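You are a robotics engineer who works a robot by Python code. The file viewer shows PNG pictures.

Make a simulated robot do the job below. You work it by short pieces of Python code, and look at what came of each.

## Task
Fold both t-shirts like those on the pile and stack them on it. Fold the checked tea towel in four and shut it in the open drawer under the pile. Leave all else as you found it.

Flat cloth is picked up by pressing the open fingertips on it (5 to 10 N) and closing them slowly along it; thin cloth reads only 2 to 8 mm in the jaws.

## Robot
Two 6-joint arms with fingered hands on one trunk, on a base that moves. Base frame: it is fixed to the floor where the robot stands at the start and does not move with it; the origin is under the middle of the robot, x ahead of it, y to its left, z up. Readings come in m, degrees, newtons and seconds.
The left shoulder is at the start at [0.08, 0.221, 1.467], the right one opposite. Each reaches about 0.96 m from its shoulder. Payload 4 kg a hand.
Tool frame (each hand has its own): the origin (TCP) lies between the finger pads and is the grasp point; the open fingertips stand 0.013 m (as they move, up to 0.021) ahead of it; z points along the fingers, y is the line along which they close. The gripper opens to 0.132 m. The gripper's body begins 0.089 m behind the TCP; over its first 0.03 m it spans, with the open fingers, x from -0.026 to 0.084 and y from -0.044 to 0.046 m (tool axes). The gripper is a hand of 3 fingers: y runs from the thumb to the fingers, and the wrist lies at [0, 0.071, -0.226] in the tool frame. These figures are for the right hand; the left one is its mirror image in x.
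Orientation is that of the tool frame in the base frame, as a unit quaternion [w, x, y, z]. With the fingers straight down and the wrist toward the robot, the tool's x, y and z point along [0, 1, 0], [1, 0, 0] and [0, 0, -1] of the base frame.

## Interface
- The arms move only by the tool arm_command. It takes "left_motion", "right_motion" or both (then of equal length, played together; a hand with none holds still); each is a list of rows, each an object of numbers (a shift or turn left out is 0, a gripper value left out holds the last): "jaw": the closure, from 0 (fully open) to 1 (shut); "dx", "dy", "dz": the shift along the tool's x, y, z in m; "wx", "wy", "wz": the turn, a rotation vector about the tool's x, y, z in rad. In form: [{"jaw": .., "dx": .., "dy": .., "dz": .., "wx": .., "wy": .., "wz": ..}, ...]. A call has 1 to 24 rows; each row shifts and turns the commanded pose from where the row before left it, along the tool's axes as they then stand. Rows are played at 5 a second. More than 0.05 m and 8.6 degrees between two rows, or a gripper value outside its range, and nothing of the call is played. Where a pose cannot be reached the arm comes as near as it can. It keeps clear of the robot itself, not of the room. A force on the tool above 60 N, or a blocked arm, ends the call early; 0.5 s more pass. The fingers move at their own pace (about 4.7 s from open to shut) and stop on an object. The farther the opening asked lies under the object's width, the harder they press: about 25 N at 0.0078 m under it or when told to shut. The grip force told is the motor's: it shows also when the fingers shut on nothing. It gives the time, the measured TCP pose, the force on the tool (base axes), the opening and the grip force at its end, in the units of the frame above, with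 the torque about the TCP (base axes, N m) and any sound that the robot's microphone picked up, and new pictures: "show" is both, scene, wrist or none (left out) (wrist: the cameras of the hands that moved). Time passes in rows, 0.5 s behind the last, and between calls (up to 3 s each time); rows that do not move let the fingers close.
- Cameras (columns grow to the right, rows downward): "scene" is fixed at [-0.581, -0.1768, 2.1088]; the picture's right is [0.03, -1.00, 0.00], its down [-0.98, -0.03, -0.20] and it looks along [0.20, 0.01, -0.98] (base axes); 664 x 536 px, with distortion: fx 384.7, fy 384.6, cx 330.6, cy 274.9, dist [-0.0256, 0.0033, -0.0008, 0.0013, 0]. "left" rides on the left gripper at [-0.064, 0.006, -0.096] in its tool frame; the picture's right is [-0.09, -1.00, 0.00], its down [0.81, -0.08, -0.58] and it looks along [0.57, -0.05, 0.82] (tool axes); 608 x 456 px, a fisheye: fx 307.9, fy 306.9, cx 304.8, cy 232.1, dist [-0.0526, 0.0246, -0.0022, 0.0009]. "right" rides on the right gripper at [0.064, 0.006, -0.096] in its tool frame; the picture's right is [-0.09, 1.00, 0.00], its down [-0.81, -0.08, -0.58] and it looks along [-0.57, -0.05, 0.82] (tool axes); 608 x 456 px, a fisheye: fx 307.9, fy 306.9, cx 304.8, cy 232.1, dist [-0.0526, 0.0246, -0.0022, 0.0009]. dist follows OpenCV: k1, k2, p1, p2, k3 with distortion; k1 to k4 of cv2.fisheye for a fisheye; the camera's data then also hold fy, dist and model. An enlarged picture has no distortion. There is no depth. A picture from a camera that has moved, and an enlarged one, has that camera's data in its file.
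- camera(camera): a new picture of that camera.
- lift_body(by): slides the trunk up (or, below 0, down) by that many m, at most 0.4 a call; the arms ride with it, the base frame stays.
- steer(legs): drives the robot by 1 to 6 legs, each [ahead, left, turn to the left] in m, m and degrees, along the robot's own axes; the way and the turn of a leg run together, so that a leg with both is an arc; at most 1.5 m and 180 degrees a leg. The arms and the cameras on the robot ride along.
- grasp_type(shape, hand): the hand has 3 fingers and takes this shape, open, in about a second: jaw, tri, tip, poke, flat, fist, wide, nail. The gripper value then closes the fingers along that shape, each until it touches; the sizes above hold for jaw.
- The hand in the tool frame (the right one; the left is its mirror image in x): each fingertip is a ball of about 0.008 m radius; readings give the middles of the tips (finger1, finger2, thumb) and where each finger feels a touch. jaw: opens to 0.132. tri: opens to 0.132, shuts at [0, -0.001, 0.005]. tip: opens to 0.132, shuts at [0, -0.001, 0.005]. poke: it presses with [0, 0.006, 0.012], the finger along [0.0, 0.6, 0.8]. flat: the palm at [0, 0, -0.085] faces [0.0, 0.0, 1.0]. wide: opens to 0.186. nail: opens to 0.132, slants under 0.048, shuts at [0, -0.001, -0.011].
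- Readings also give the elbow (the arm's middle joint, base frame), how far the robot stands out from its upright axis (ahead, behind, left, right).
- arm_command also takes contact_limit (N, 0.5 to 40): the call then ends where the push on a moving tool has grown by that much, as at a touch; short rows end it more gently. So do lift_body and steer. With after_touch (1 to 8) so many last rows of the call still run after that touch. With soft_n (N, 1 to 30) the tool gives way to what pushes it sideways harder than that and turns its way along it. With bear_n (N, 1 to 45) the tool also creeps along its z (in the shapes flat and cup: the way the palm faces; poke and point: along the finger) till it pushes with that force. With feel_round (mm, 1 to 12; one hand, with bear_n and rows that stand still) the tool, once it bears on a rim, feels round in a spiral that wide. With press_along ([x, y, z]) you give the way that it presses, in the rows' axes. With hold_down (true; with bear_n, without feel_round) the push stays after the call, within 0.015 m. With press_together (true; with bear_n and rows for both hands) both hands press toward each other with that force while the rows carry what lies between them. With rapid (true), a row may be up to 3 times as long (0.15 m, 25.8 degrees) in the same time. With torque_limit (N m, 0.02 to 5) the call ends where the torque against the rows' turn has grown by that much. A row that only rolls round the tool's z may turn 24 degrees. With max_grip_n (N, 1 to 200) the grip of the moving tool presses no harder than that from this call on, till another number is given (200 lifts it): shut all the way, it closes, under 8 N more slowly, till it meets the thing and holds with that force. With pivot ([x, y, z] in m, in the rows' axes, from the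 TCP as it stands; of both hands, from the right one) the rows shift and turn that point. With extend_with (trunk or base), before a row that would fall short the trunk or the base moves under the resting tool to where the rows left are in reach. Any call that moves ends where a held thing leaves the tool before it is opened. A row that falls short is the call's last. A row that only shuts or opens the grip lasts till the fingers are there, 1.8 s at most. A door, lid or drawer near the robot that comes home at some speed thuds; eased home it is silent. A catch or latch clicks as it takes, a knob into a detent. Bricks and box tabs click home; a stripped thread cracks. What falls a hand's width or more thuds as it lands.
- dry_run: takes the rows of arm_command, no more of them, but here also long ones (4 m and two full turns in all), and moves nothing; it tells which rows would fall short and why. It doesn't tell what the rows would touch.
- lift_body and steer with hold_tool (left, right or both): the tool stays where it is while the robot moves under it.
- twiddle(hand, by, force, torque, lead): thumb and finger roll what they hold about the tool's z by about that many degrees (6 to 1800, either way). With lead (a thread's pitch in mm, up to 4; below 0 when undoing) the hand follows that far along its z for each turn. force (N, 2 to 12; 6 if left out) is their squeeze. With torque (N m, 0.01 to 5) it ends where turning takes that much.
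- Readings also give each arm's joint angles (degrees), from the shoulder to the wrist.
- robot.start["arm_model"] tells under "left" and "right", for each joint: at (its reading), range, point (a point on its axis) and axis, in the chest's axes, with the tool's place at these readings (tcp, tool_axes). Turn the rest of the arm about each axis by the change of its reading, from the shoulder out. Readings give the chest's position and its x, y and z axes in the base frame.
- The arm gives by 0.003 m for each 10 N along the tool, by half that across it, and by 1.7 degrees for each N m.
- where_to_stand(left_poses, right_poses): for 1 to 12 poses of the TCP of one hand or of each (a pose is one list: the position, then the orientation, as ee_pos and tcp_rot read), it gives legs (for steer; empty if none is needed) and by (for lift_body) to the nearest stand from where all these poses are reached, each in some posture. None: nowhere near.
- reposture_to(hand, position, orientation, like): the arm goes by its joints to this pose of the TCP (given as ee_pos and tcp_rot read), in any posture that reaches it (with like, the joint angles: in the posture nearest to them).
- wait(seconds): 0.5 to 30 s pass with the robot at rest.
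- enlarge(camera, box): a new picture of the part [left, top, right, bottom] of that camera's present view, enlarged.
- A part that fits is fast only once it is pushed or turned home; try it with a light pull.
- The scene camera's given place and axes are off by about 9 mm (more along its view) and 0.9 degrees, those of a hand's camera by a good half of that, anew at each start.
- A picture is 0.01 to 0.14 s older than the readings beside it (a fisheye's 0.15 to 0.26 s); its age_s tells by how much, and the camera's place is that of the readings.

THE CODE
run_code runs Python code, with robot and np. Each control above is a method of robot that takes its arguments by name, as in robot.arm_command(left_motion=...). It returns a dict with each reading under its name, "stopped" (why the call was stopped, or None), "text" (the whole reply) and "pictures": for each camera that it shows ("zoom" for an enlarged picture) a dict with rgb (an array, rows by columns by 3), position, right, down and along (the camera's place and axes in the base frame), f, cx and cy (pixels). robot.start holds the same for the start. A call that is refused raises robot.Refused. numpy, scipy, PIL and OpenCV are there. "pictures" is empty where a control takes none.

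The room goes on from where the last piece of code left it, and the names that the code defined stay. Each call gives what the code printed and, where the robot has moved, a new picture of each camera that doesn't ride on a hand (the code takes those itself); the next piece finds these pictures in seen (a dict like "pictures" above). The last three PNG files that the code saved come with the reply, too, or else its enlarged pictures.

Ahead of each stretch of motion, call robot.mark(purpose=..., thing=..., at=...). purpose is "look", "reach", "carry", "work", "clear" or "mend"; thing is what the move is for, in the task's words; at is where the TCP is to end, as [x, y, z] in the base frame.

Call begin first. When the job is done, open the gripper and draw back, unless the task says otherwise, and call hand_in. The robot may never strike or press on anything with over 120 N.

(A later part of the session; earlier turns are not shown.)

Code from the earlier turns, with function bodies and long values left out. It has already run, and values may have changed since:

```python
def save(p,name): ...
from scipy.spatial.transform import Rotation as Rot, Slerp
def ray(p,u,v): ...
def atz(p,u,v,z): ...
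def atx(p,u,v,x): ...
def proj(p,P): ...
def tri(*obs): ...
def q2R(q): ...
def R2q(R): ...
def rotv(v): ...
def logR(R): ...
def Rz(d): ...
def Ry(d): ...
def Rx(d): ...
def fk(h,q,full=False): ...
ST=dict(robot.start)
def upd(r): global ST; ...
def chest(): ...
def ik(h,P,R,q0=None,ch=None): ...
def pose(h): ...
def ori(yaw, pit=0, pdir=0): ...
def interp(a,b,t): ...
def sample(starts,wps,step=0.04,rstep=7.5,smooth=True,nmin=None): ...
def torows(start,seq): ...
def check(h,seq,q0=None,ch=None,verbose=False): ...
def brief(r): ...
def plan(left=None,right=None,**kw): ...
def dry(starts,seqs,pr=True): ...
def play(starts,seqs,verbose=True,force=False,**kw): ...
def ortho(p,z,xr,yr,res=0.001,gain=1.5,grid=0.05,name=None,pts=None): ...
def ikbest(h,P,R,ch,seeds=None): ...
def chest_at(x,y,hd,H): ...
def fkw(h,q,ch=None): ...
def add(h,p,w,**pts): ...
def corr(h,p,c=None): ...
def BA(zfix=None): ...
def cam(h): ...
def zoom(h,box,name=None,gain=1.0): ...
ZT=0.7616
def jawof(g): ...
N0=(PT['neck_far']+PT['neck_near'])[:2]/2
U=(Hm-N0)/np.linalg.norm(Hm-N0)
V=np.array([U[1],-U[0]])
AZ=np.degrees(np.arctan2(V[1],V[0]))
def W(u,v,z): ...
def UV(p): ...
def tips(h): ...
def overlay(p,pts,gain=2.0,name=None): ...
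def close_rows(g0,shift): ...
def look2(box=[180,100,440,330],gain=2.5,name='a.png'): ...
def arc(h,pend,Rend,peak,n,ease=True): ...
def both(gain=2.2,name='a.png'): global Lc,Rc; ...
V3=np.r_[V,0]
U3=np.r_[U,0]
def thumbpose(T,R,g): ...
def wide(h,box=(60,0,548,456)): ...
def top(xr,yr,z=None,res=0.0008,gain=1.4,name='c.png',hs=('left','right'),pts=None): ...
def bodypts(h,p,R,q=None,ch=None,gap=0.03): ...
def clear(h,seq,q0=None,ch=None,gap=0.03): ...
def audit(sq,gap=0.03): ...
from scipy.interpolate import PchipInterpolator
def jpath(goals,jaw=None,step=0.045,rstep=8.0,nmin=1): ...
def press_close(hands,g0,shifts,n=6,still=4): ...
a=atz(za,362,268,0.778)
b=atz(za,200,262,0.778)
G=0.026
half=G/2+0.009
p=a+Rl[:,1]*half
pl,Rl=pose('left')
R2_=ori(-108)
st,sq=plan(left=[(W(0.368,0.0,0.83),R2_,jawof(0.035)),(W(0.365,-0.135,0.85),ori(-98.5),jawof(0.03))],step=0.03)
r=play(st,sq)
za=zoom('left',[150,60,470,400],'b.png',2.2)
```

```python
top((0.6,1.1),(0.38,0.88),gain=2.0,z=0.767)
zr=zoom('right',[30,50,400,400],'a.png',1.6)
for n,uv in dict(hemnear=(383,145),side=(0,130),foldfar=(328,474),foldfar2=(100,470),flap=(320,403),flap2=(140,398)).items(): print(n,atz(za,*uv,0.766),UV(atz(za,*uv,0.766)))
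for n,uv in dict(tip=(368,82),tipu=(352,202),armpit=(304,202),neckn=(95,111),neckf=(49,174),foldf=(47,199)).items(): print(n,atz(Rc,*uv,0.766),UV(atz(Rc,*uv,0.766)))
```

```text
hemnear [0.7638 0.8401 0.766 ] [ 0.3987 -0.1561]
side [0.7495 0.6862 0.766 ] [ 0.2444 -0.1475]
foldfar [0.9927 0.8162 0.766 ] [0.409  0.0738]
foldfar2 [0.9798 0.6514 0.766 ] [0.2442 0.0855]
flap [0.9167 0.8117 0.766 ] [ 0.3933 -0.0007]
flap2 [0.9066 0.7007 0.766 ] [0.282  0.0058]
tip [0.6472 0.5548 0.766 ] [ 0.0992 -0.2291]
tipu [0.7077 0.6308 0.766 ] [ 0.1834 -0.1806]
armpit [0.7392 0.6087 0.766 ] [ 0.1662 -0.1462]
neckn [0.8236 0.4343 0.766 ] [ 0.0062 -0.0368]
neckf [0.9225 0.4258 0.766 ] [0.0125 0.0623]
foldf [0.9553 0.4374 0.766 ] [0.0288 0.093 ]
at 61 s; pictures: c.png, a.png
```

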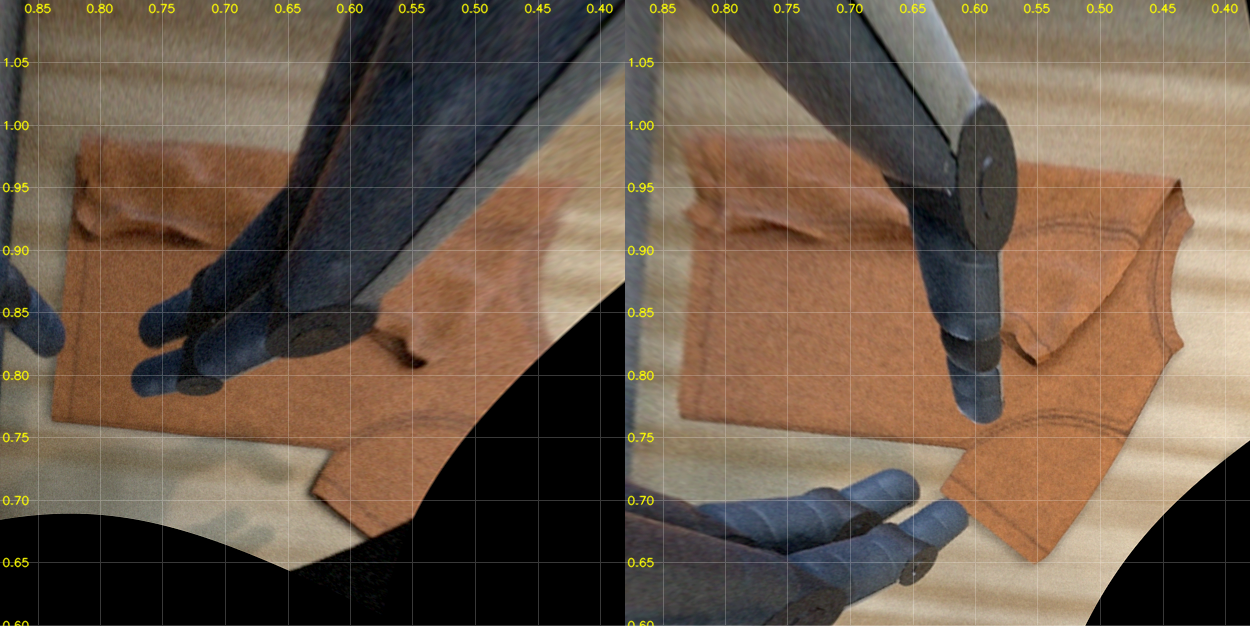

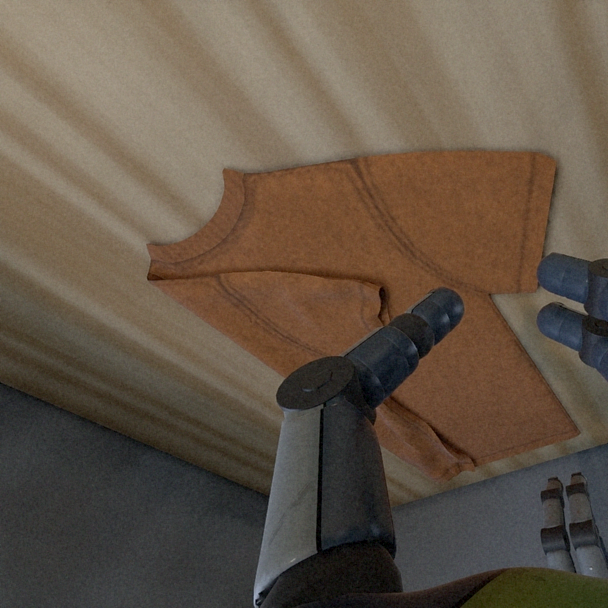

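```python
def setframe(n,hm):
    global N0,U,V,U3,V3,AZ
    N0=np.array(n[:2],float);U=np.array(hm[:2])-N0;U/=np.linalg.norm(U);V=np.array([U[1],-U[0]]);U3=np.r_[U,0];V3=np.r_[V,0];AZ=np.degrees(np.arctan2(V[1],V[0]))
setframe([0.873,0.430],[0.913,0.825]);print(AZ,UV([0.7638,0.8401]))
G=0.03;half=G/2+0.009
RL=ori(AZ-90);pL=W(0.397-0.008-half,-0.150+0.008,0.783)
RR=ori(146);cuff=np.array([0.6472,0.5548,0])*0.6+np.array([0.7077,0.6308,0])*0.4
pR=cuff-RR[:,1]*(0.005+half);pR[2]=0.783
st,sq=plan(left=[(pL+[0,0,0.02],RL),(pL,RL)],right=[(pR+[0,0,0.025],RR),(pR,RR)],step=[0.02,0.008])
audit(sq);r=play(st,sq)
look2(name='a.png')
r=press_close(['left','right'],G,{'left':0.010,'right':-0.012},n=6,still=4)
look2(name='b.png')
```

```text
-5.782392322364046 [ 0.397 -0.15 ]
left 8 {'wall': 0.018, 'far': 0.437, 'sill': 0.387, 'top': 0.054, 'ik': 0.0} [  12.  -16.    0.  123.  -39.  -94. -112.]
right 8 {'wall': 0.244, 'far': 0.481, 'sill': 0.468, 'top': 0.054, 'ik': 0.0} [ -67.    3.    0.  104.  -42. -108.  -96.]
between 0.014
t=63.0 stopped=None
 left p=[0.769, 0.8075, 0.7821] F=[-0.3, -0.1, 0.5] gap=0.031 gf=0.0 q=[12.3, -16.0, 0.0, 122.8, -38.8, -93.7, -111.4]
 right p=[0.695, 0.569, 0.7826] F=[-0.2, -0.2, 0.9] gap=0.0307 gf=0.0 q=[-67.6, 2.6, 0.0, 104.7, -41.9, -108.1, -95.1]
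t=66.2 stopped=None
 left p=[0.7679, 0.7981, 0.7712] F=[0.3, 1.5, 7.5] gap=0.0053 gf=24.7 q=[10.3, -16.7, 0.0, 121.4, -39.3, -93.1, -108.5]
 right p=[0.705, 0.5631, 0.7731] F=[-0.5, 1.1, 6.3] gap=0.0099 gf=24.8 q=[-65.8, 2.1, 0.0, 103.5, -41.4, -105.6, -95.2]
at 66 s; pictures: scene, a.png, b.png
```

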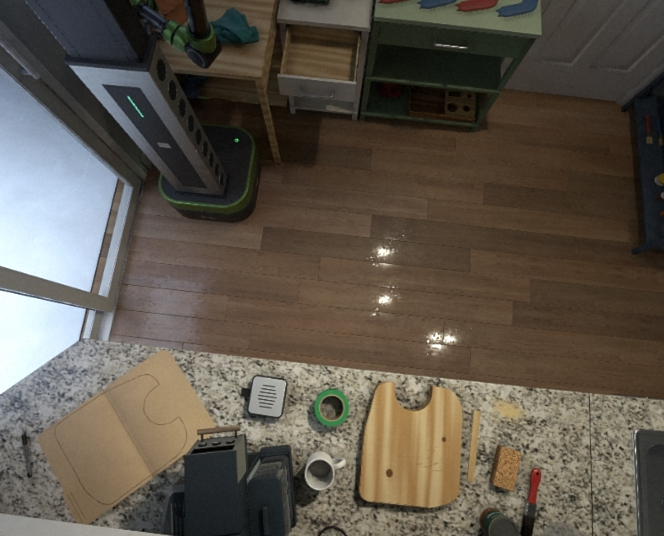

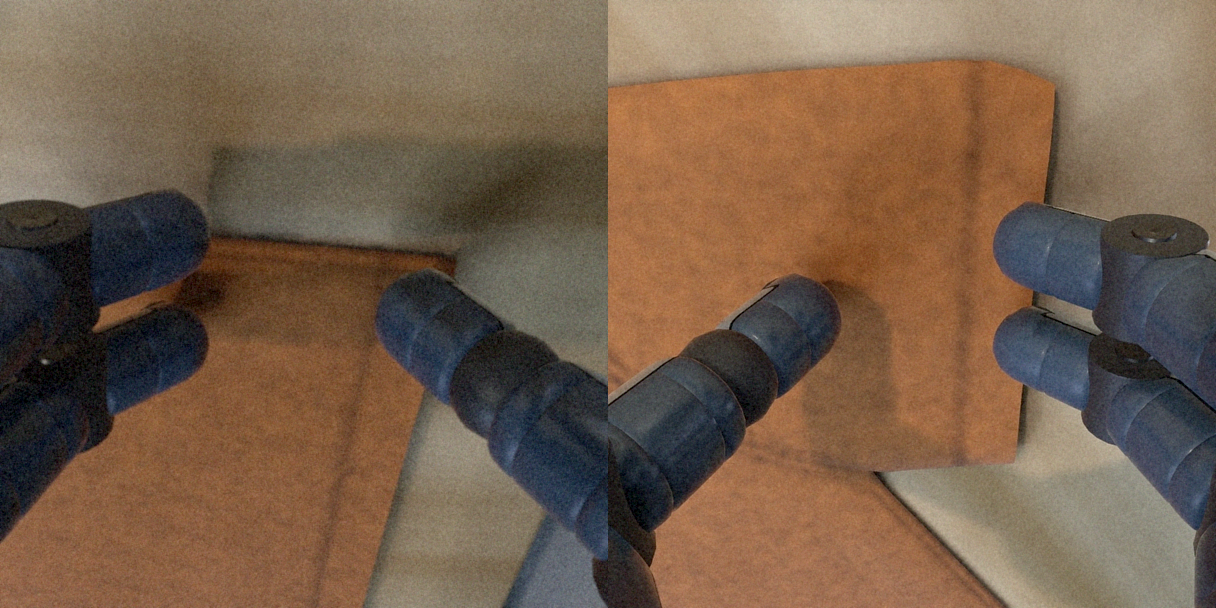

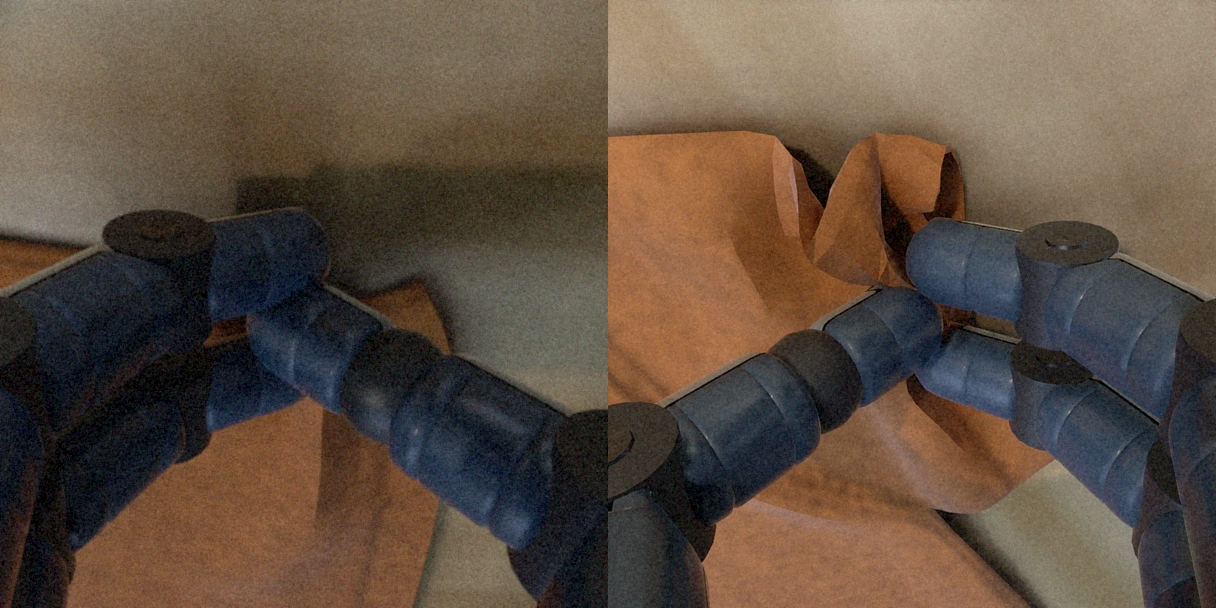

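```python
brief(ST)
print(ST['left_fingertips'],ST['right_fingertips'])
ul=UV(pose('left')[0]);ur=UV(pose('right')[0]);print(ul,ur)
robot.mark(purpose='work',thing='orange t-shirt, fold near side in',at=list(W(0.25,0.0,0.79)))
st={h:pose(h) for h in('left','right')}
ARC={'left':arc('left',W(ul[0]+0.003,-0.026,0.783),ori(AZ-90),0.045,16),
    'right':arc('right',W(ur[0]-0.004,0.008,0.793),Ry(-6)@ori(188),0.075,16)}
audit(ARC)
r=play(st,{h:ARC[h][:7] for h in ARC})
both(gain=1.8);look2(name='b.png')
```

```text
t=66.2 stopped=None
 left p=[0.7679, 0.7981, 0.7712] F=[0.3, 1.5, 7.5] gap=0.0053 gf=24.7 q=[10.3, -16.7, 0.0, 121.4, -39.3, -93.1, -108.5]
 right p=[0.705, 0.5631, 0.7731] F=[-0.5, 1.1, 6.3] gap=0.0099 gf=24.8 q=[-65.8, 2.1, 0.0, 103.5, -41.4, -105.6, -95.2]
[[-0.0118, 0.0019, 0.002], [0.012, 0.0021, 0.0006], [0.0, -0.0005, -0.0022]] [[0.012, 0.0066, 0.0013], [-0.0118, 0.0061, 0.0025], [0.0005, -0.0038, -0.0013]]
[ 0.3556 -0.1417] [ 0.1155 -0.1806]
left 16 {'wall': 0.028, 'far': 0.328, 'sill': 0.278, 'top': 0.047, 'ik': 0.0} [   7.    2.    0.  106.  -40.  -97. -108.]
right 16 {'wall': 0.251, 'far': 0.289, 'sill': 0.294, 'top': 0.053, 'ik': 0.0} [ -43.    9.    0.   97.  -24.  -67. -148.]
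between 0.016
t=69.0 stopped=None
 left p=[0.8141, 0.795, 0.8168] F=[-0.3, -0.4, 0.0] gap=0.0015 gf=25.0 q=[9.2, -7.8, 0.0, 121.6, -39.7, -101.2, -113.7]
 right p=[0.7783, 0.5535, 0.8507] F=[-0.6, 0.2, -0.2] gap=0.0068 gf=25.0 q=[-57.4, 6.4, 0.0, 111.3, -40.3, -98.4, -121.9]
at 69 s; pictures: scene, a.png, b.png
```

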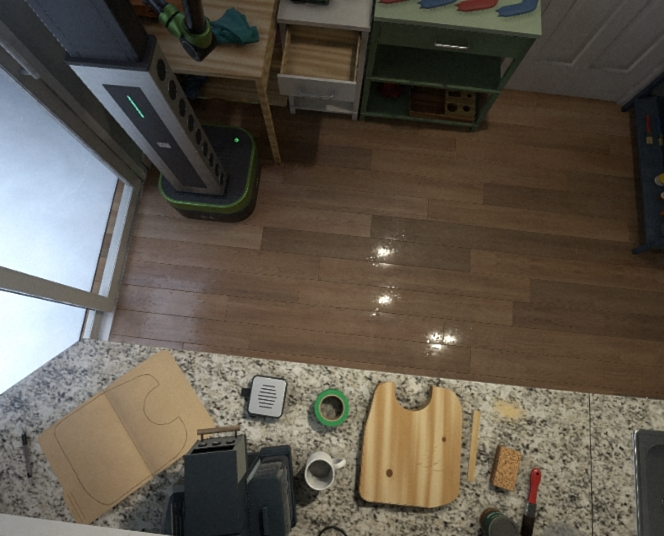

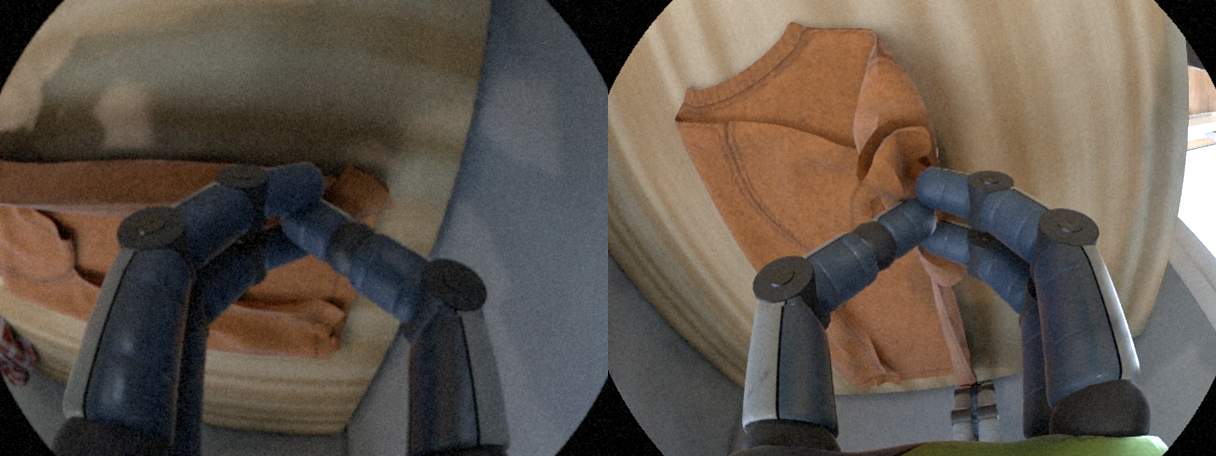

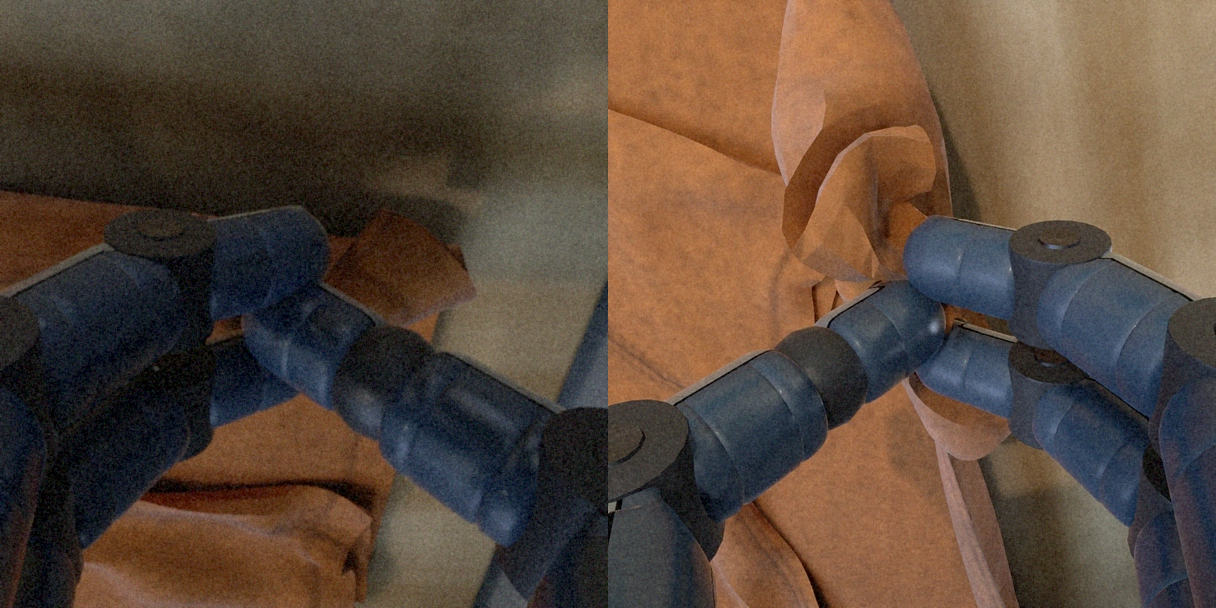

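```python
st={h:pose(h) for h in('left','right')}
r=play(st,{h:ARC[h][7:] for h in ARC})
both(gain=1.8);look2(box=[120,40,500,380],name='b.png')
```

```text
t=71.4 stopped=None
 left p=[0.8829, 0.7893, 0.7829] F=[-0.5, 0.0, 0.5] gap=0.0015 gf=25.5 q=[7.2, 1.2, 0.0, 106.4, -39.9, -97.5, -108.2]
 right p=[0.8922, 0.5412, 0.792] F=[-0.9, -0.3, 0.1] gap=0.0065 gf=24.8 q=[-43.2, 8.8, 0.0, 97.3, -24.6, -66.9, -147.1]
at 72 s; pictures: scene, a.png, b.png
```

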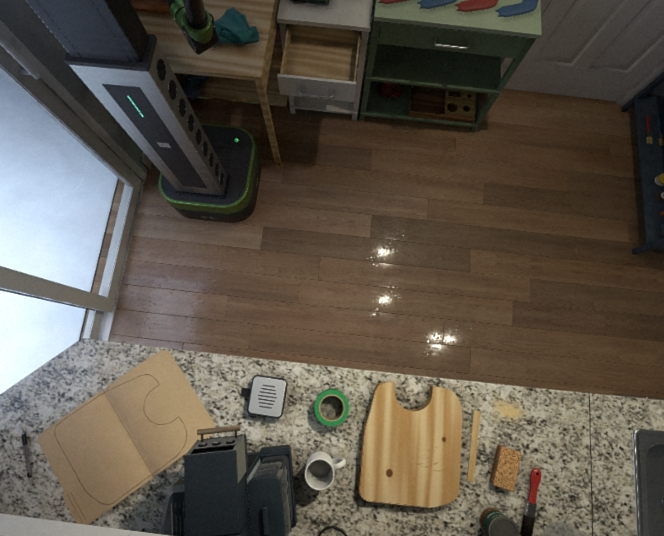

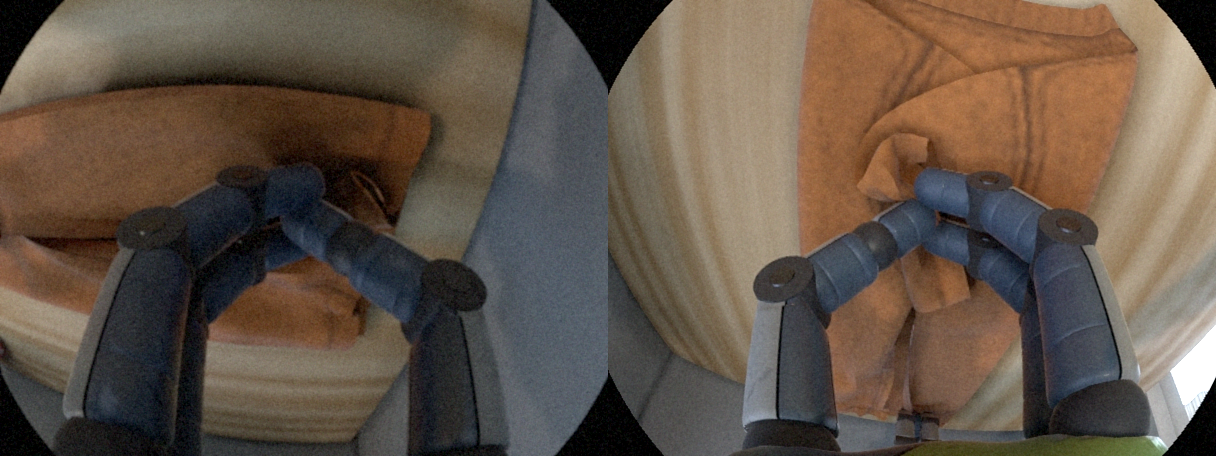

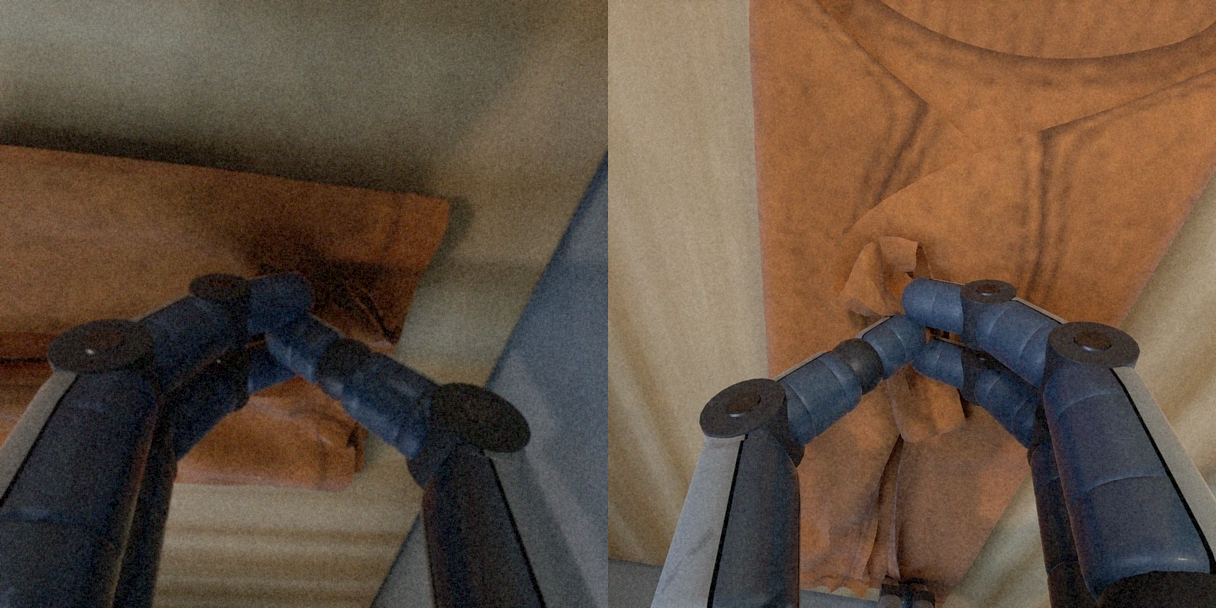

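```python
for n,p,uv in [('nearfold hem',Lc,(432,113)),('nearfold mid',Lc,(200,85)),('nearfold',Lc,(0,114)),('farfold hem',Lc,(355,347)),('near sh',Rc,(529,50)),('near',Rc,(495,180)),('near2',Rc,(380,380)),('far',Rc,(192,120)),('far2',Rc,(194,240)),('neckn',Rc,(497,5))]:
    print(n,UV(atz(p,*uv,0.769)))
```

```text
nearfold hem [ 0.4003 -0.0711]
nearfold mid [ 0.3153 -0.0728]
nearfold [ 0.1927 -0.0726]
farfold hem [0.3991 0.0754]
near sh [ 0.0179 -0.073 ]
near [ 0.0841 -0.0773]
near2 [ 0.2744 -0.0777]
far [0.084  0.0677]
far2 [0.1531 0.0691]
neckn [ 0.0048 -0.0523]
at 72 s; pictures: none, as the robot has not moved
```

```python
zr=zoom('right',[130,0,560,330],'a.png',1.5)
a=ortho(zr,0.765,(0.72,1.05),(0.38,0.72),res=0.0005,gain=1.6,name='b.png')
```

```text
at 72 s; pictures: a.png, b.png
```

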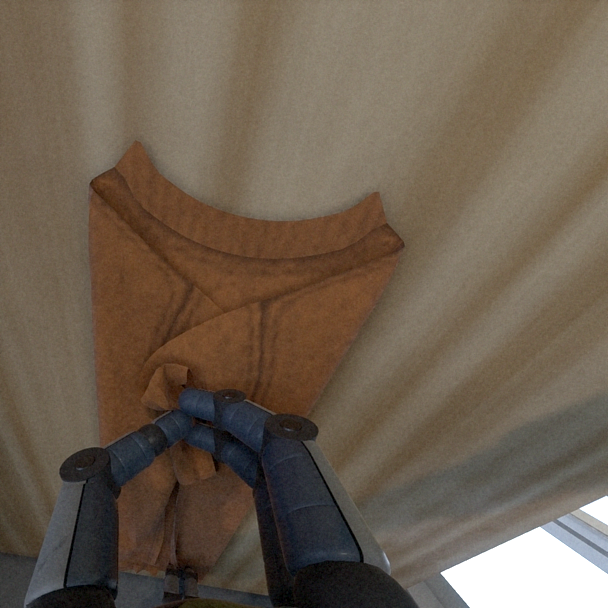

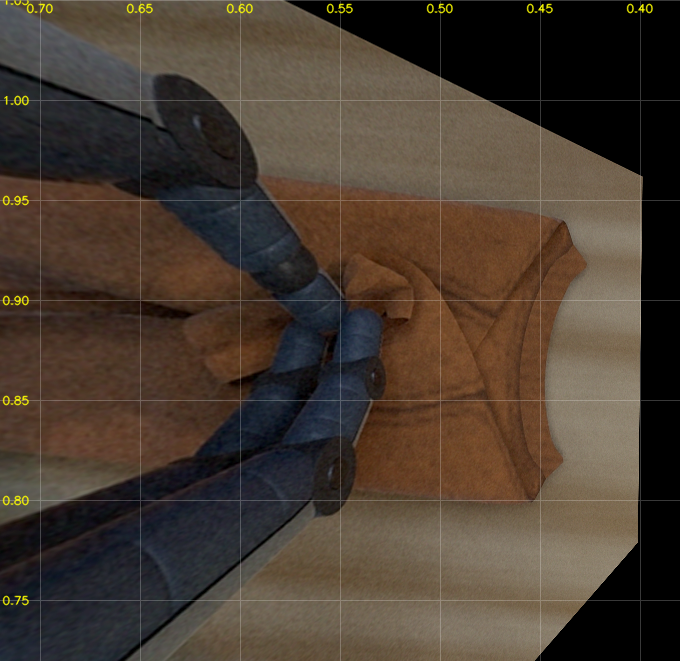

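```python
pl,Rl=pose('left');pr,Rr=pose('right')
robot.mark(purpose='clear',thing='orange t-shirt',at=list(W(0.37,0.0,0.85)))
st,sq=plan(left=[(pl,Rl,jawof(0.035)),(pl+[0,0,0.012],Rl)],
           right=[(pr+V3*0.016,Rr,jawof(0.035)),(pr+V3*0.045+[0,0,0.002],Rr)],step=0.009,nmin=[6,3],smooth=False)
r=play(st,sq)
st,sq=plan(left=[(pl+[0,0,0.04],Rl),(W(0.365,0.0,0.86),Rl)],
           right=[(pose('right')[0]+[0,0,0.05],Rr),([0.86,0.24,0.98],ori(160,10,60))],step=0.04)
audit(sq,0.035);r=play(st,sq)
both(gain=1.8)
za=zoom('left',[150,40,470,330],'b.png',2.2)
```

```text
t=74.0 stopped=None
 left p=[0.8825, 0.7891, 0.7948] F=[-0.3, -0.4, 0.0] gap=0.0341 gf=0.0 q=[7.1, 1.4, 0.0, 108.1, -40.1, -99.1, -109.5]
 right p=[0.9372, 0.5368, 0.7942] F=[-0.7, -0.5, -0.1] gap=0.0357 gf=0.1 q=[-39.3, 13.9, 0.0, 91.0, -22.2, -64.3, -150.4]
left 11 {'wall': 0.021, 'far': 0.302, 'sill': 0.252, 'top': 0.08, 'ik': 0.0} [   7.    9.    0.  111.  -42. -106. -116.]
right 11 {'wall': 0.301, 'far': 0.243, 'sill': 0.234, 'top': 0.084, 'ik': 0.0} [   1.    6.    0.  137.   -3. -101. -163.]
between 0.092
t=77.7 stopped=None
 left p=[0.9095, 0.7922, 0.86] F=[-0.4, 0.0, 0.1] gap=0.0341 gf=0.0 q=[7.4, 8.5, 0.0, 111.0, -41.5, -106.4, -116.3]
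 right p=[0.8619, 0.2403, 0.9805] F=[-0.2, -0.8, 0.2] gap=0.0357 gf=0.1 q=[0.7, 6.4, 0.0, 137.3, -2.9, -101.0, -162.9]
at 78 s; pictures: scene, a.png, b.png
```

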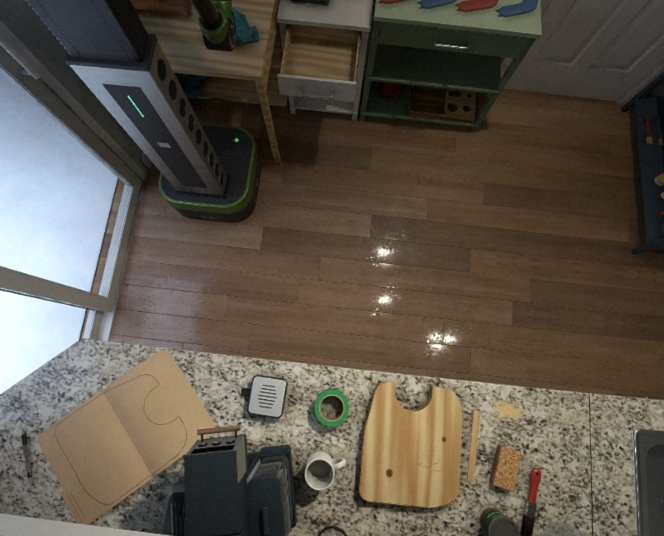

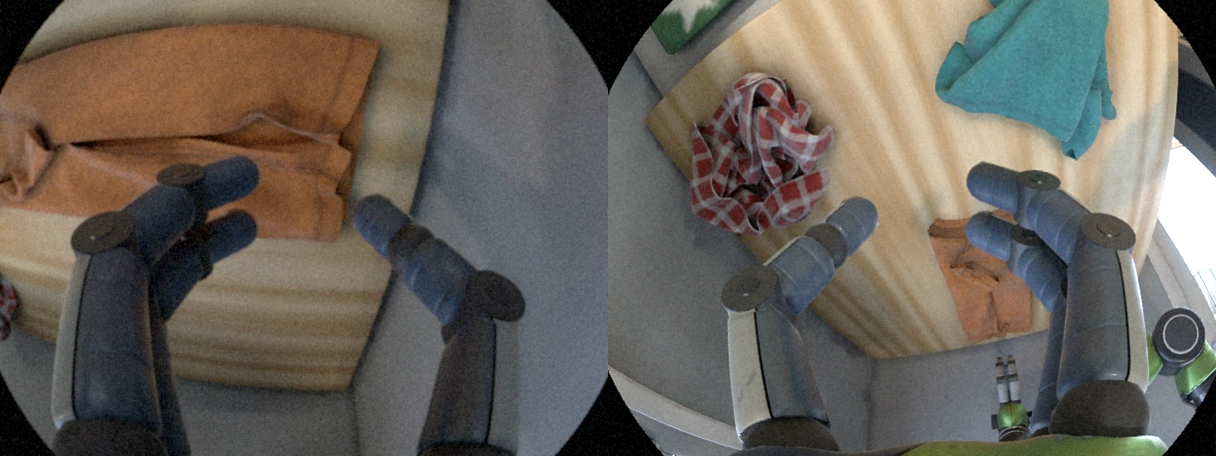

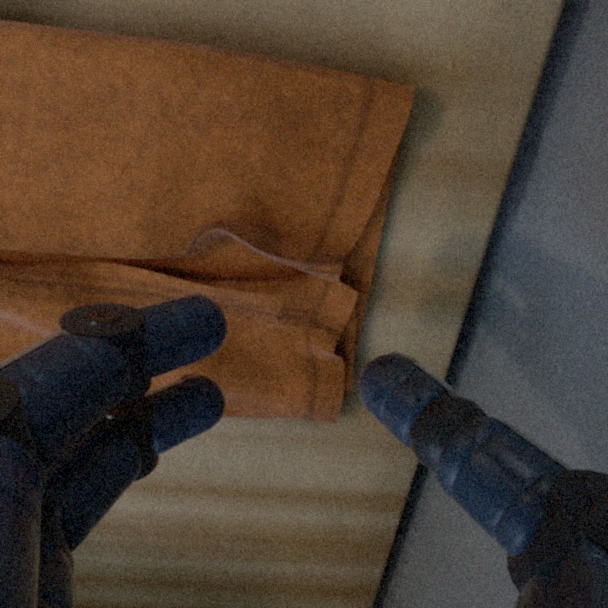

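```python
for n,uv,z in [('hem base',(372,270),0.764),('hem base',(362,320),0.764),('flapN',(342,263),0.773),('flapF',(358,292),0.773),('meet',(230,272),0.772),('nearfold',(415,88),0.769),('farfold',(335,420),0.769),('tab edge',(470,290),ZT),('wall',(490,300),ZT)]:
    P=atz(za,*uv,z);print(n,P,UV(P))
Zt2=zoom('right',[320,0,520,170],'a.png',1.5)
Zw2=zoom('right',[70,60,240,245],'b.png',1.8)
zoom('right',[305,200,440,350],'c.png',1.8);
```

```text
hem base [0.9086 0.8262 0.764 ] [ 0.3977 -0.0045]
hem base [0.9322 0.8239 0.764 ] [0.3979 0.0192]
flapN [0.9027 0.8118 0.773 ] [ 0.3828 -0.009 ]
flapF [0.9151 0.8195 0.773 ] [0.3917 0.0027]
meet [0.9065 0.7647 0.772 ] [ 0.3364 -0.0004]
nearfold [0.8443 0.8335 0.769 ] [ 0.3986 -0.0692]
farfold [0.9876 0.8137 0.769 ] [0.3933 0.0754]
tab edge [0.9188 0.8724 0.7616] [0.4448 0.0009]
wall [0.9236 0.8828 0.7616] [0.4556 0.0047]
at 78 s; pictures: a.png, b.png, c.png
```

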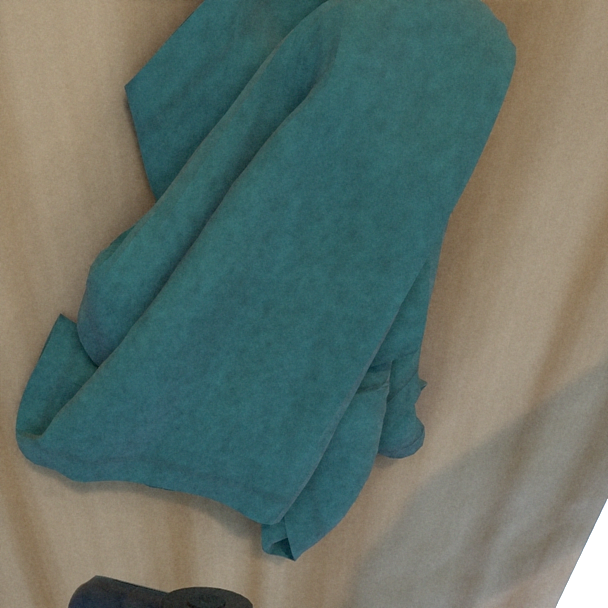

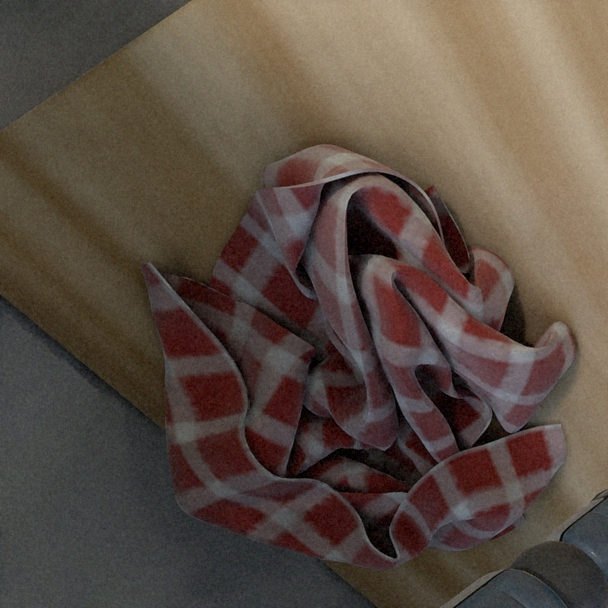

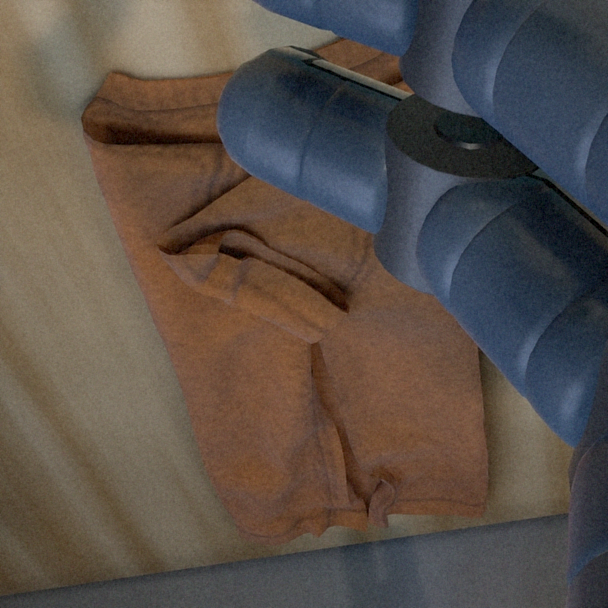

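```python
G=0.034;half=G/2+0.009
RL=ori(AZ-90,3,AZ-90);pL=W(0.398+0.007-half,0.0,0.787)
robot.mark(purpose='reach',thing='orange t-shirt, hem',at=list(pL))
st,sq=plan(left=[(pL+[0,0,0.02],RL),(pL,RL)],step=[0.02,0.008])
audit(sq,G);r=play(st,sq)
r=upd(robot.arm_command(left_motion=[{}]*6,bear_n=8));brief(r);print(r['left_fingertips'])
zoom('left',[150,80,470,360],'a.png',2.5);
r=press_close(['left'],G,{'left':0.015},n=8,still=0);print(r['left_fingertips'])
zoom('left',[150,80,470,360],'b.png',2.5);
zoom('right',[340,280,440,380],'c.png',2.2);
```

```text
left 6 {'wall': 0.005, 'far': 0.301, 'sill': 0.251, 'top': 0.055, 'ik': 0.0} [  11.    6.    0.  101.  -36.  -97. -111.]
between 0.306
t=79.2 stopped=None
 left p=[0.911, 0.8076, 0.7871] F=[0.0, -0.2, 0.6] gap=0.0341 gf=0.1 q=[11.1, 6.4, 0.0, 101.5, -36.4, -96.9, -111.0]
 right p=[0.8619, 0.2405, 0.9805] F=[-0.6, -0.9, -0.2] gap=0.0357 gf=0.2 q=[0.7, 6.4, 0.0, 137.3, -2.9, -101.0, -162.8]
t=80.9 stopped=None
 left p=[0.911, 0.807, 0.7765] F=[-1.2, -0.6, 7.5] gap=0.0347 gf=0.0 q=[11.1, 6.1, 0.0, 99.9, -36.1, -95.4, -109.9]
 right p=[0.8614, 0.2401, 0.9804] F=[-0.4, -0.9, 0.0] gap=0.0357 gf=0.0 q=[0.7, 6.4, 0.0, 137.3, -2.9, -100.9, -162.8]
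[[-0.0123, 0.025, 0.005], [0.0117, 0.0248, 0.0056], [-0.0002, -0.0265, 0.0044]]
t=83.1 stopped=None
 left p=[0.9104, 0.7924, 0.7746] F=[0.3, 1.9, 8.2] gap=0.0115 gf=24.9 q=[9.0, 5.6, 0.0, 100.2, -36.7, -96.3, -108.0]
 right p=[0.8613, 0.24, 0.9805] F=[-0.3, -1.0, -0.1] gap=0.0357 gf=0.0 q=[0.7, 6.3, 0.0, 137.3, -2.8, -100.9, -162.9]
[[-0.0118, 0.0078, 0.0016], [0.0123, 0.0079, 0.0034], [-0.0002, -0.0041, -0.0013]]
at 83 s; pictures: scene, a.png, b.png, c.png
```

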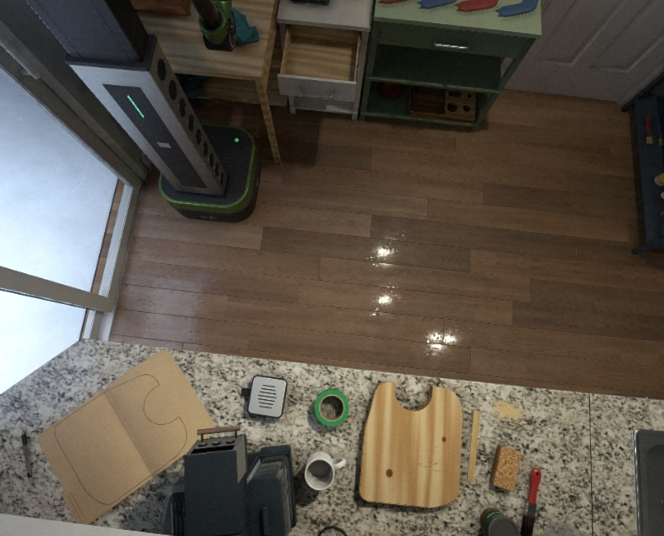

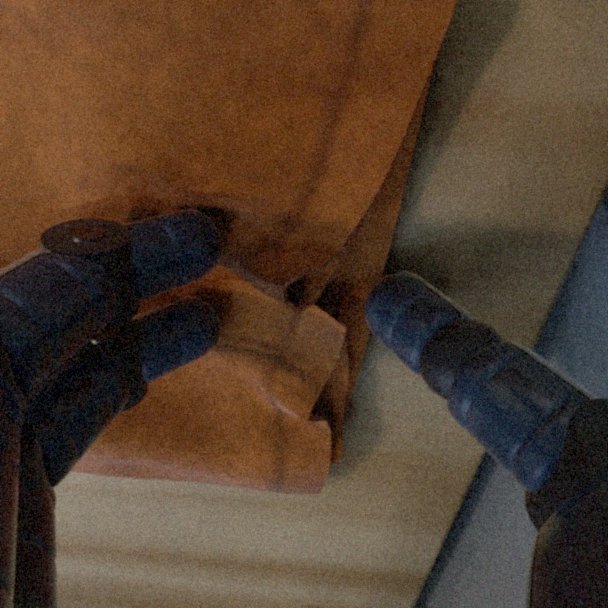

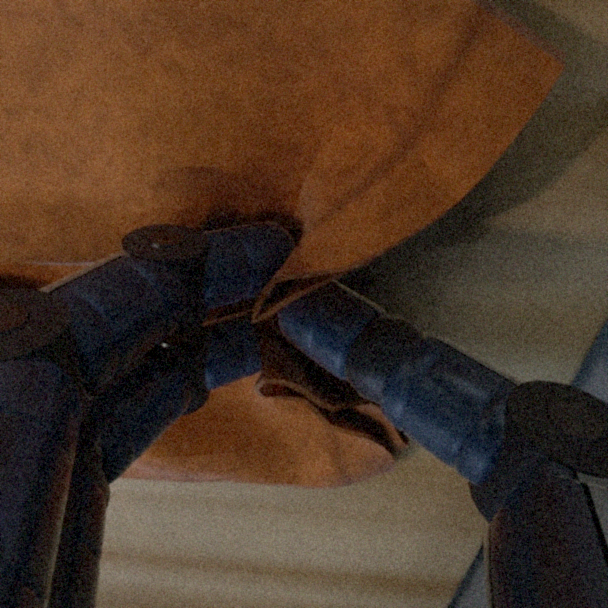

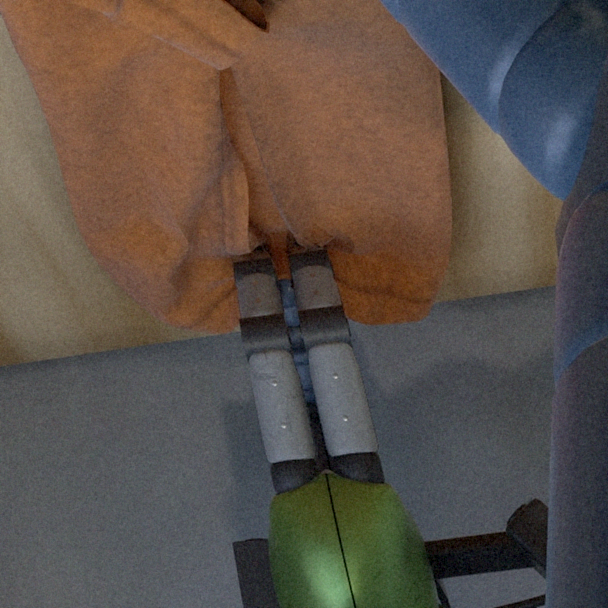

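```python
print(UV(pose('left')[0]))
for t in(0,15,30,45):
    print(t,ik('left',W(0.047,0,0.80),ori(AZ-90,t,AZ+90)), ik('left',W(0.2,0,0.91),ori(AZ-90,t/2,AZ+90)))
```

```text
[0.3643 0.0007]
0 (array([ -32.8108,   12.3398,    0.    ,   93.411 ,  -39.3505, -115.    ,  -76.4921]), 0.028355931149596048) (array([ -15.1162,    7.6239,    0.    ,  117.7889,  -47.4294, -115.    , -105.7233]), 0.03799711026796616)
15 (array([ -38.097 ,   15.3198,    0.    ,   84.9535,  -52.9605, -115.    ,  -77.7048]), 0.04332028166743995) (array([ -19.0252,    8.4697,    0.    ,  115.1421,  -56.308 , -115.    , -106.7695]), 0.03516367875726717)
30 (array([ -42.1762,   18.9313,    0.    ,   74.0221,  -65.35  , -115.    ,  -78.8008]), 0.05638689219384468) (array([ -22.4864,    9.3141,    0.    ,  111.8882,  -64.6033, -115.    , -107.4481]), 0.0318360391693943)
45 (array([ -45.1337,   22.5423,    0.    ,   61.9945,  -76.2728, -115.    ,  -79.5195]), 0.06905743207188851) (array([ -25.4946,   10.0962,    0.    ,  108.1408,  -72.3121, -115.    , -107.7011]), 0.028401504929216496)
at 83 s; pictures: none, as the robot has not moved
```

```python
c,C=chest()
for H in(1.42,1.46,1.50):
  ch=(np.r_[c[:2],H],C);print(H,ik('left',*pose('left'),ch=ch))
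  for t in(0,15,30):
    print(t,ik('left',W(0.047,0,0.80),ori(AZ-90,t,AZ+90),ch=ch), ik('left',W(0.2,0,0.90),ori(AZ-90,t/2,AZ+90),ch=ch))
```

```text
1.42 (array([  8.9398,   5.6769,   0.    ,  82.7335, -36.9052, -82.3918, -97.6215]), 1.1711095902760708e-09)
0 (array([ -33.5079,   15.3319,    0.    ,   73.8192,  -35.4141, -108.9592,  -64.3282]), 1.9482796142791955e-09) (array([ -15.3305,    6.7678,    0.    ,  101.8685,  -42.6848, -112.6756,  -92.3702]), 2.8558695510192894e-11)
15 (array([ -38.8925,   22.0248,    0.    ,   59.6206,  -45.7232, -113.7988,  -59.8531]), 7.72415082337838e-12) (array([ -19.1114,    7.5669,    0.    ,   98.9733,  -50.2723, -113.6135,  -91.2186]), 2.664829828396425e-10)
30 (array([ -42.8879,   34.5525,    0.    ,   31.221 ,  -51.667 , -115.    ,  -49.6879]), 0.0022303408643167895) (array([ -22.5348,    8.5407,    0.    ,   95.2407,  -57.5186, -114.5808,  -89.9944]), 5.826621053712429e-10)
1.46 (array([  8.9412,   6.9955,   0.    ,  74.3038, -37.7003, -76.7316, -93.2426]), 1.6617968376368586e-13)
0 (array([ -33.5076,   16.6894,    0.    ,   65.112 ,  -34.2144, -102.9217,  -59.967 ]), 1.0799573136176655e-14) (array([ -15.3297,    5.8087,    0.    ,   96.3015,  -41.0766, -107.8131,  -87.7289]), 1.0711802668109567e-11)
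15 (array([ -38.8924,   25.0104,    0.    ,   47.8857,  -43.4021, -107.5576,  -53.2946]), 3.0973036560760717e-09) (array([ -19.1108,    6.8255,    0.    ,   93.1845,  -48.3223, -109.3509,  -85.9003]), 2.0764144722447935e-10)
30 (array([ -42.8652,   41.2581,    0.    ,   12.1112,  -47.6818, -104.931 ,  -38.8643]), 0.009038060541691055) (array([ -22.5342,    8.0896,    0.    ,   89.13  ,  -55.2242, -110.9427,  -84.0707]), 1.0188210428848959e-09)
1.5 (array([  8.9427,   9.3358,   0.    ,  64.2647, -39.0999, -70.6932, -88.264 ]), 3.757229277989622e-10)
0 (array([-33.5072,  19.3241,   0.    ,  54.2107, -33.4445, -96.0504, -55.3044]), 8.558756031487585e-12) (array([ -15.3288,    5.541 ,    0.    ,   89.9564,  -39.9013, -102.7806,  -83.2799]), 1.7627537689577394e-11)
15 (array([-38.8922,  31.8695,   0.    ,  28.4697, -41.4526, -98.2702, -44.6131]), 2.140971900057134e-12) (array([ -19.1101,    6.7852,    0.    ,   86.5693,  -46.8096, -104.8564,  -80.763 ]), 3.960852923328841e-10)
30 (array([-42.641 ,  38.8266,   0.    ,  12.1115, -46.9414, -99.3557, -36.2509]), 0.02723746465046549) (array([ -22.5336,    8.3621,    0.    ,   82.1138,  -53.3404, -107.0016,  -78.2826]), 2.9633523390425936e-09)
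at 83 s; pictures: none, as the robot has not moved
```

```python
robot.mark(purpose='work',thing='orange t-shirt, fold hem up to collar',at=list(W(0.047,0,0.80)))
pl,Rl=pose('left')
st,sq=plan(left=[(pl-U3*0.006+[0,0,0.015],Rl),(pl-U3*0.02+[0,0,0.04],Rl)],step=0.012)
r=play(st,sq)
r=upd(robot.lift_body(by=0.12,hold_tool='left'));brief(r)
qW=np.array([8,8,0,112,25,-85,125.])
st,sq=jpath({'right':[np.array([14,6,0,125,5,-88,-20.]),qW]})
n=len(sq['right']);print(n)
def curve(h,pts,Rs,n,ease=0.5):
    # smooth curve through positions pts (with orientations Rs) from the present pose, n rows
    p0,R0_=pose(h);P=np.array([p0]+[np.array(p,float) for p in pts]);RR_=[R0_]+list(Rs)
    d=np.linalg.norm(np.diff(P,axis=0),axis=1)+np.array([0.15*np.linalg.norm(logR(a.T@b)) for a,b in zip(RR_,RR_[1:])])+1e-5
    s=np.r_[0,np.cumsum(d)];s/=s[-1];f=PchipInterpolator(s,P);sl=Slerp(s,Rot.from_matrix(np.array(RR_)))
    out=[]
    for i in range(1,n+1):
        t=i/n;t=min(1,(1-ease)*t+ease*(3*t*t-2*t**3));out.append([f(t),sl(t).as_matrix(),None])
    return out
def oL(t): return ori(AZ-90,t,AZ+90)
sq['left']=curve('left',[W(0.30,0,0.865),W(0.22,0,0.895),W(0.14,0,0.88),W(0.075,0,0.835),W(0.05,0,0.803)],[oL(0),oL(5),oL(11),oL(17),oL(20)],n)
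st['left']=pose('left')
audit(sq);print(dry(st,sq))
for x in sq['right'][::5]: print(x[0])
zoom('left',[100,40,520,420],'b.png',2.5);
```

```text
t=85.3 stopped=None
 left p=[0.9086, 0.7718, 0.8104] F=[-0.3, -0.1, 0.4] gap=0.0109 gf=25.0 q=[6.2, 6.3, 0.0, 105.6, -37.9, -102.7, -109.6]
 right p=[0.8616, 0.2401, 0.9804] F=[-0.6, -0.8, 0.0] gap=0.0357 gf=0.0 q=[0.7, 6.3, 0.0, 137.4, -2.8, -100.9, -162.9]
t=87.6 stopped=None
 left p=[0.9082, 0.7718, 0.81] F=[0.0, -0.3, 0.0] gap=0.0109 gf=25.4 q=[6.2, 4.4, 0.0, 87.6, -36.9, -86.9, -97.6]
 right p=[0.8614, 0.2402, 1.0998] F=[-0.7, -0.8, 0.0] gap=0.0357 gf=0.0 q=[0.7, 6.2, 0.0, 137.4, -2.9, -100.9, -162.9]
38
left 38 {'wall': 0.045, 'far': 0.301, 'sill': 0.251, 'top': 0.053, 'ik': 0.006} [ -40.   25.    0.   50.  -48. -113.  -56.]
right 38 {'wall': 0.586, 'far': 0.17, 'sill': 0.134, 'top': 0.231, 'ik': 0.0} [  8.   8.   0. 112.  25. -85. 125.]
between 0.098
left hand would fall short: row 13, 14, 15, 16 (row 13: joint 5 at its end (1 is at the shoulder); short by 0.021 m and 2.0 degrees; another posture of the arm reaches the last pose; with extend_with the robot looks for a place from which the rows are in reach)
left fingertips at the last pose, as now bent (base frame): [[0.865, 0.475, 0.798], [0.889, 0.472, 0.798], [0.878, 0.484, 0.807]]
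right fingertips at the last pose, as now bent (base frame): [[0.939, 0.152, 0.989], [0.923, 0.169, 0.983], [0.97, 0.197, 0.987]]
False
[0.8688 0.2426 1.0999]
[0.9177 0.2429 1.1136]
[0.9707 0.2161 1.1413]
[1.0085 0.1657 1.1636]
[1.0222 0.1117 1.1585]
[1.0134 0.0742 1.1217]
[0.9905 0.0787 1.0628]
[0.9621 0.1403 1.0059]
at 88 s; pictures: scene, b.png
```

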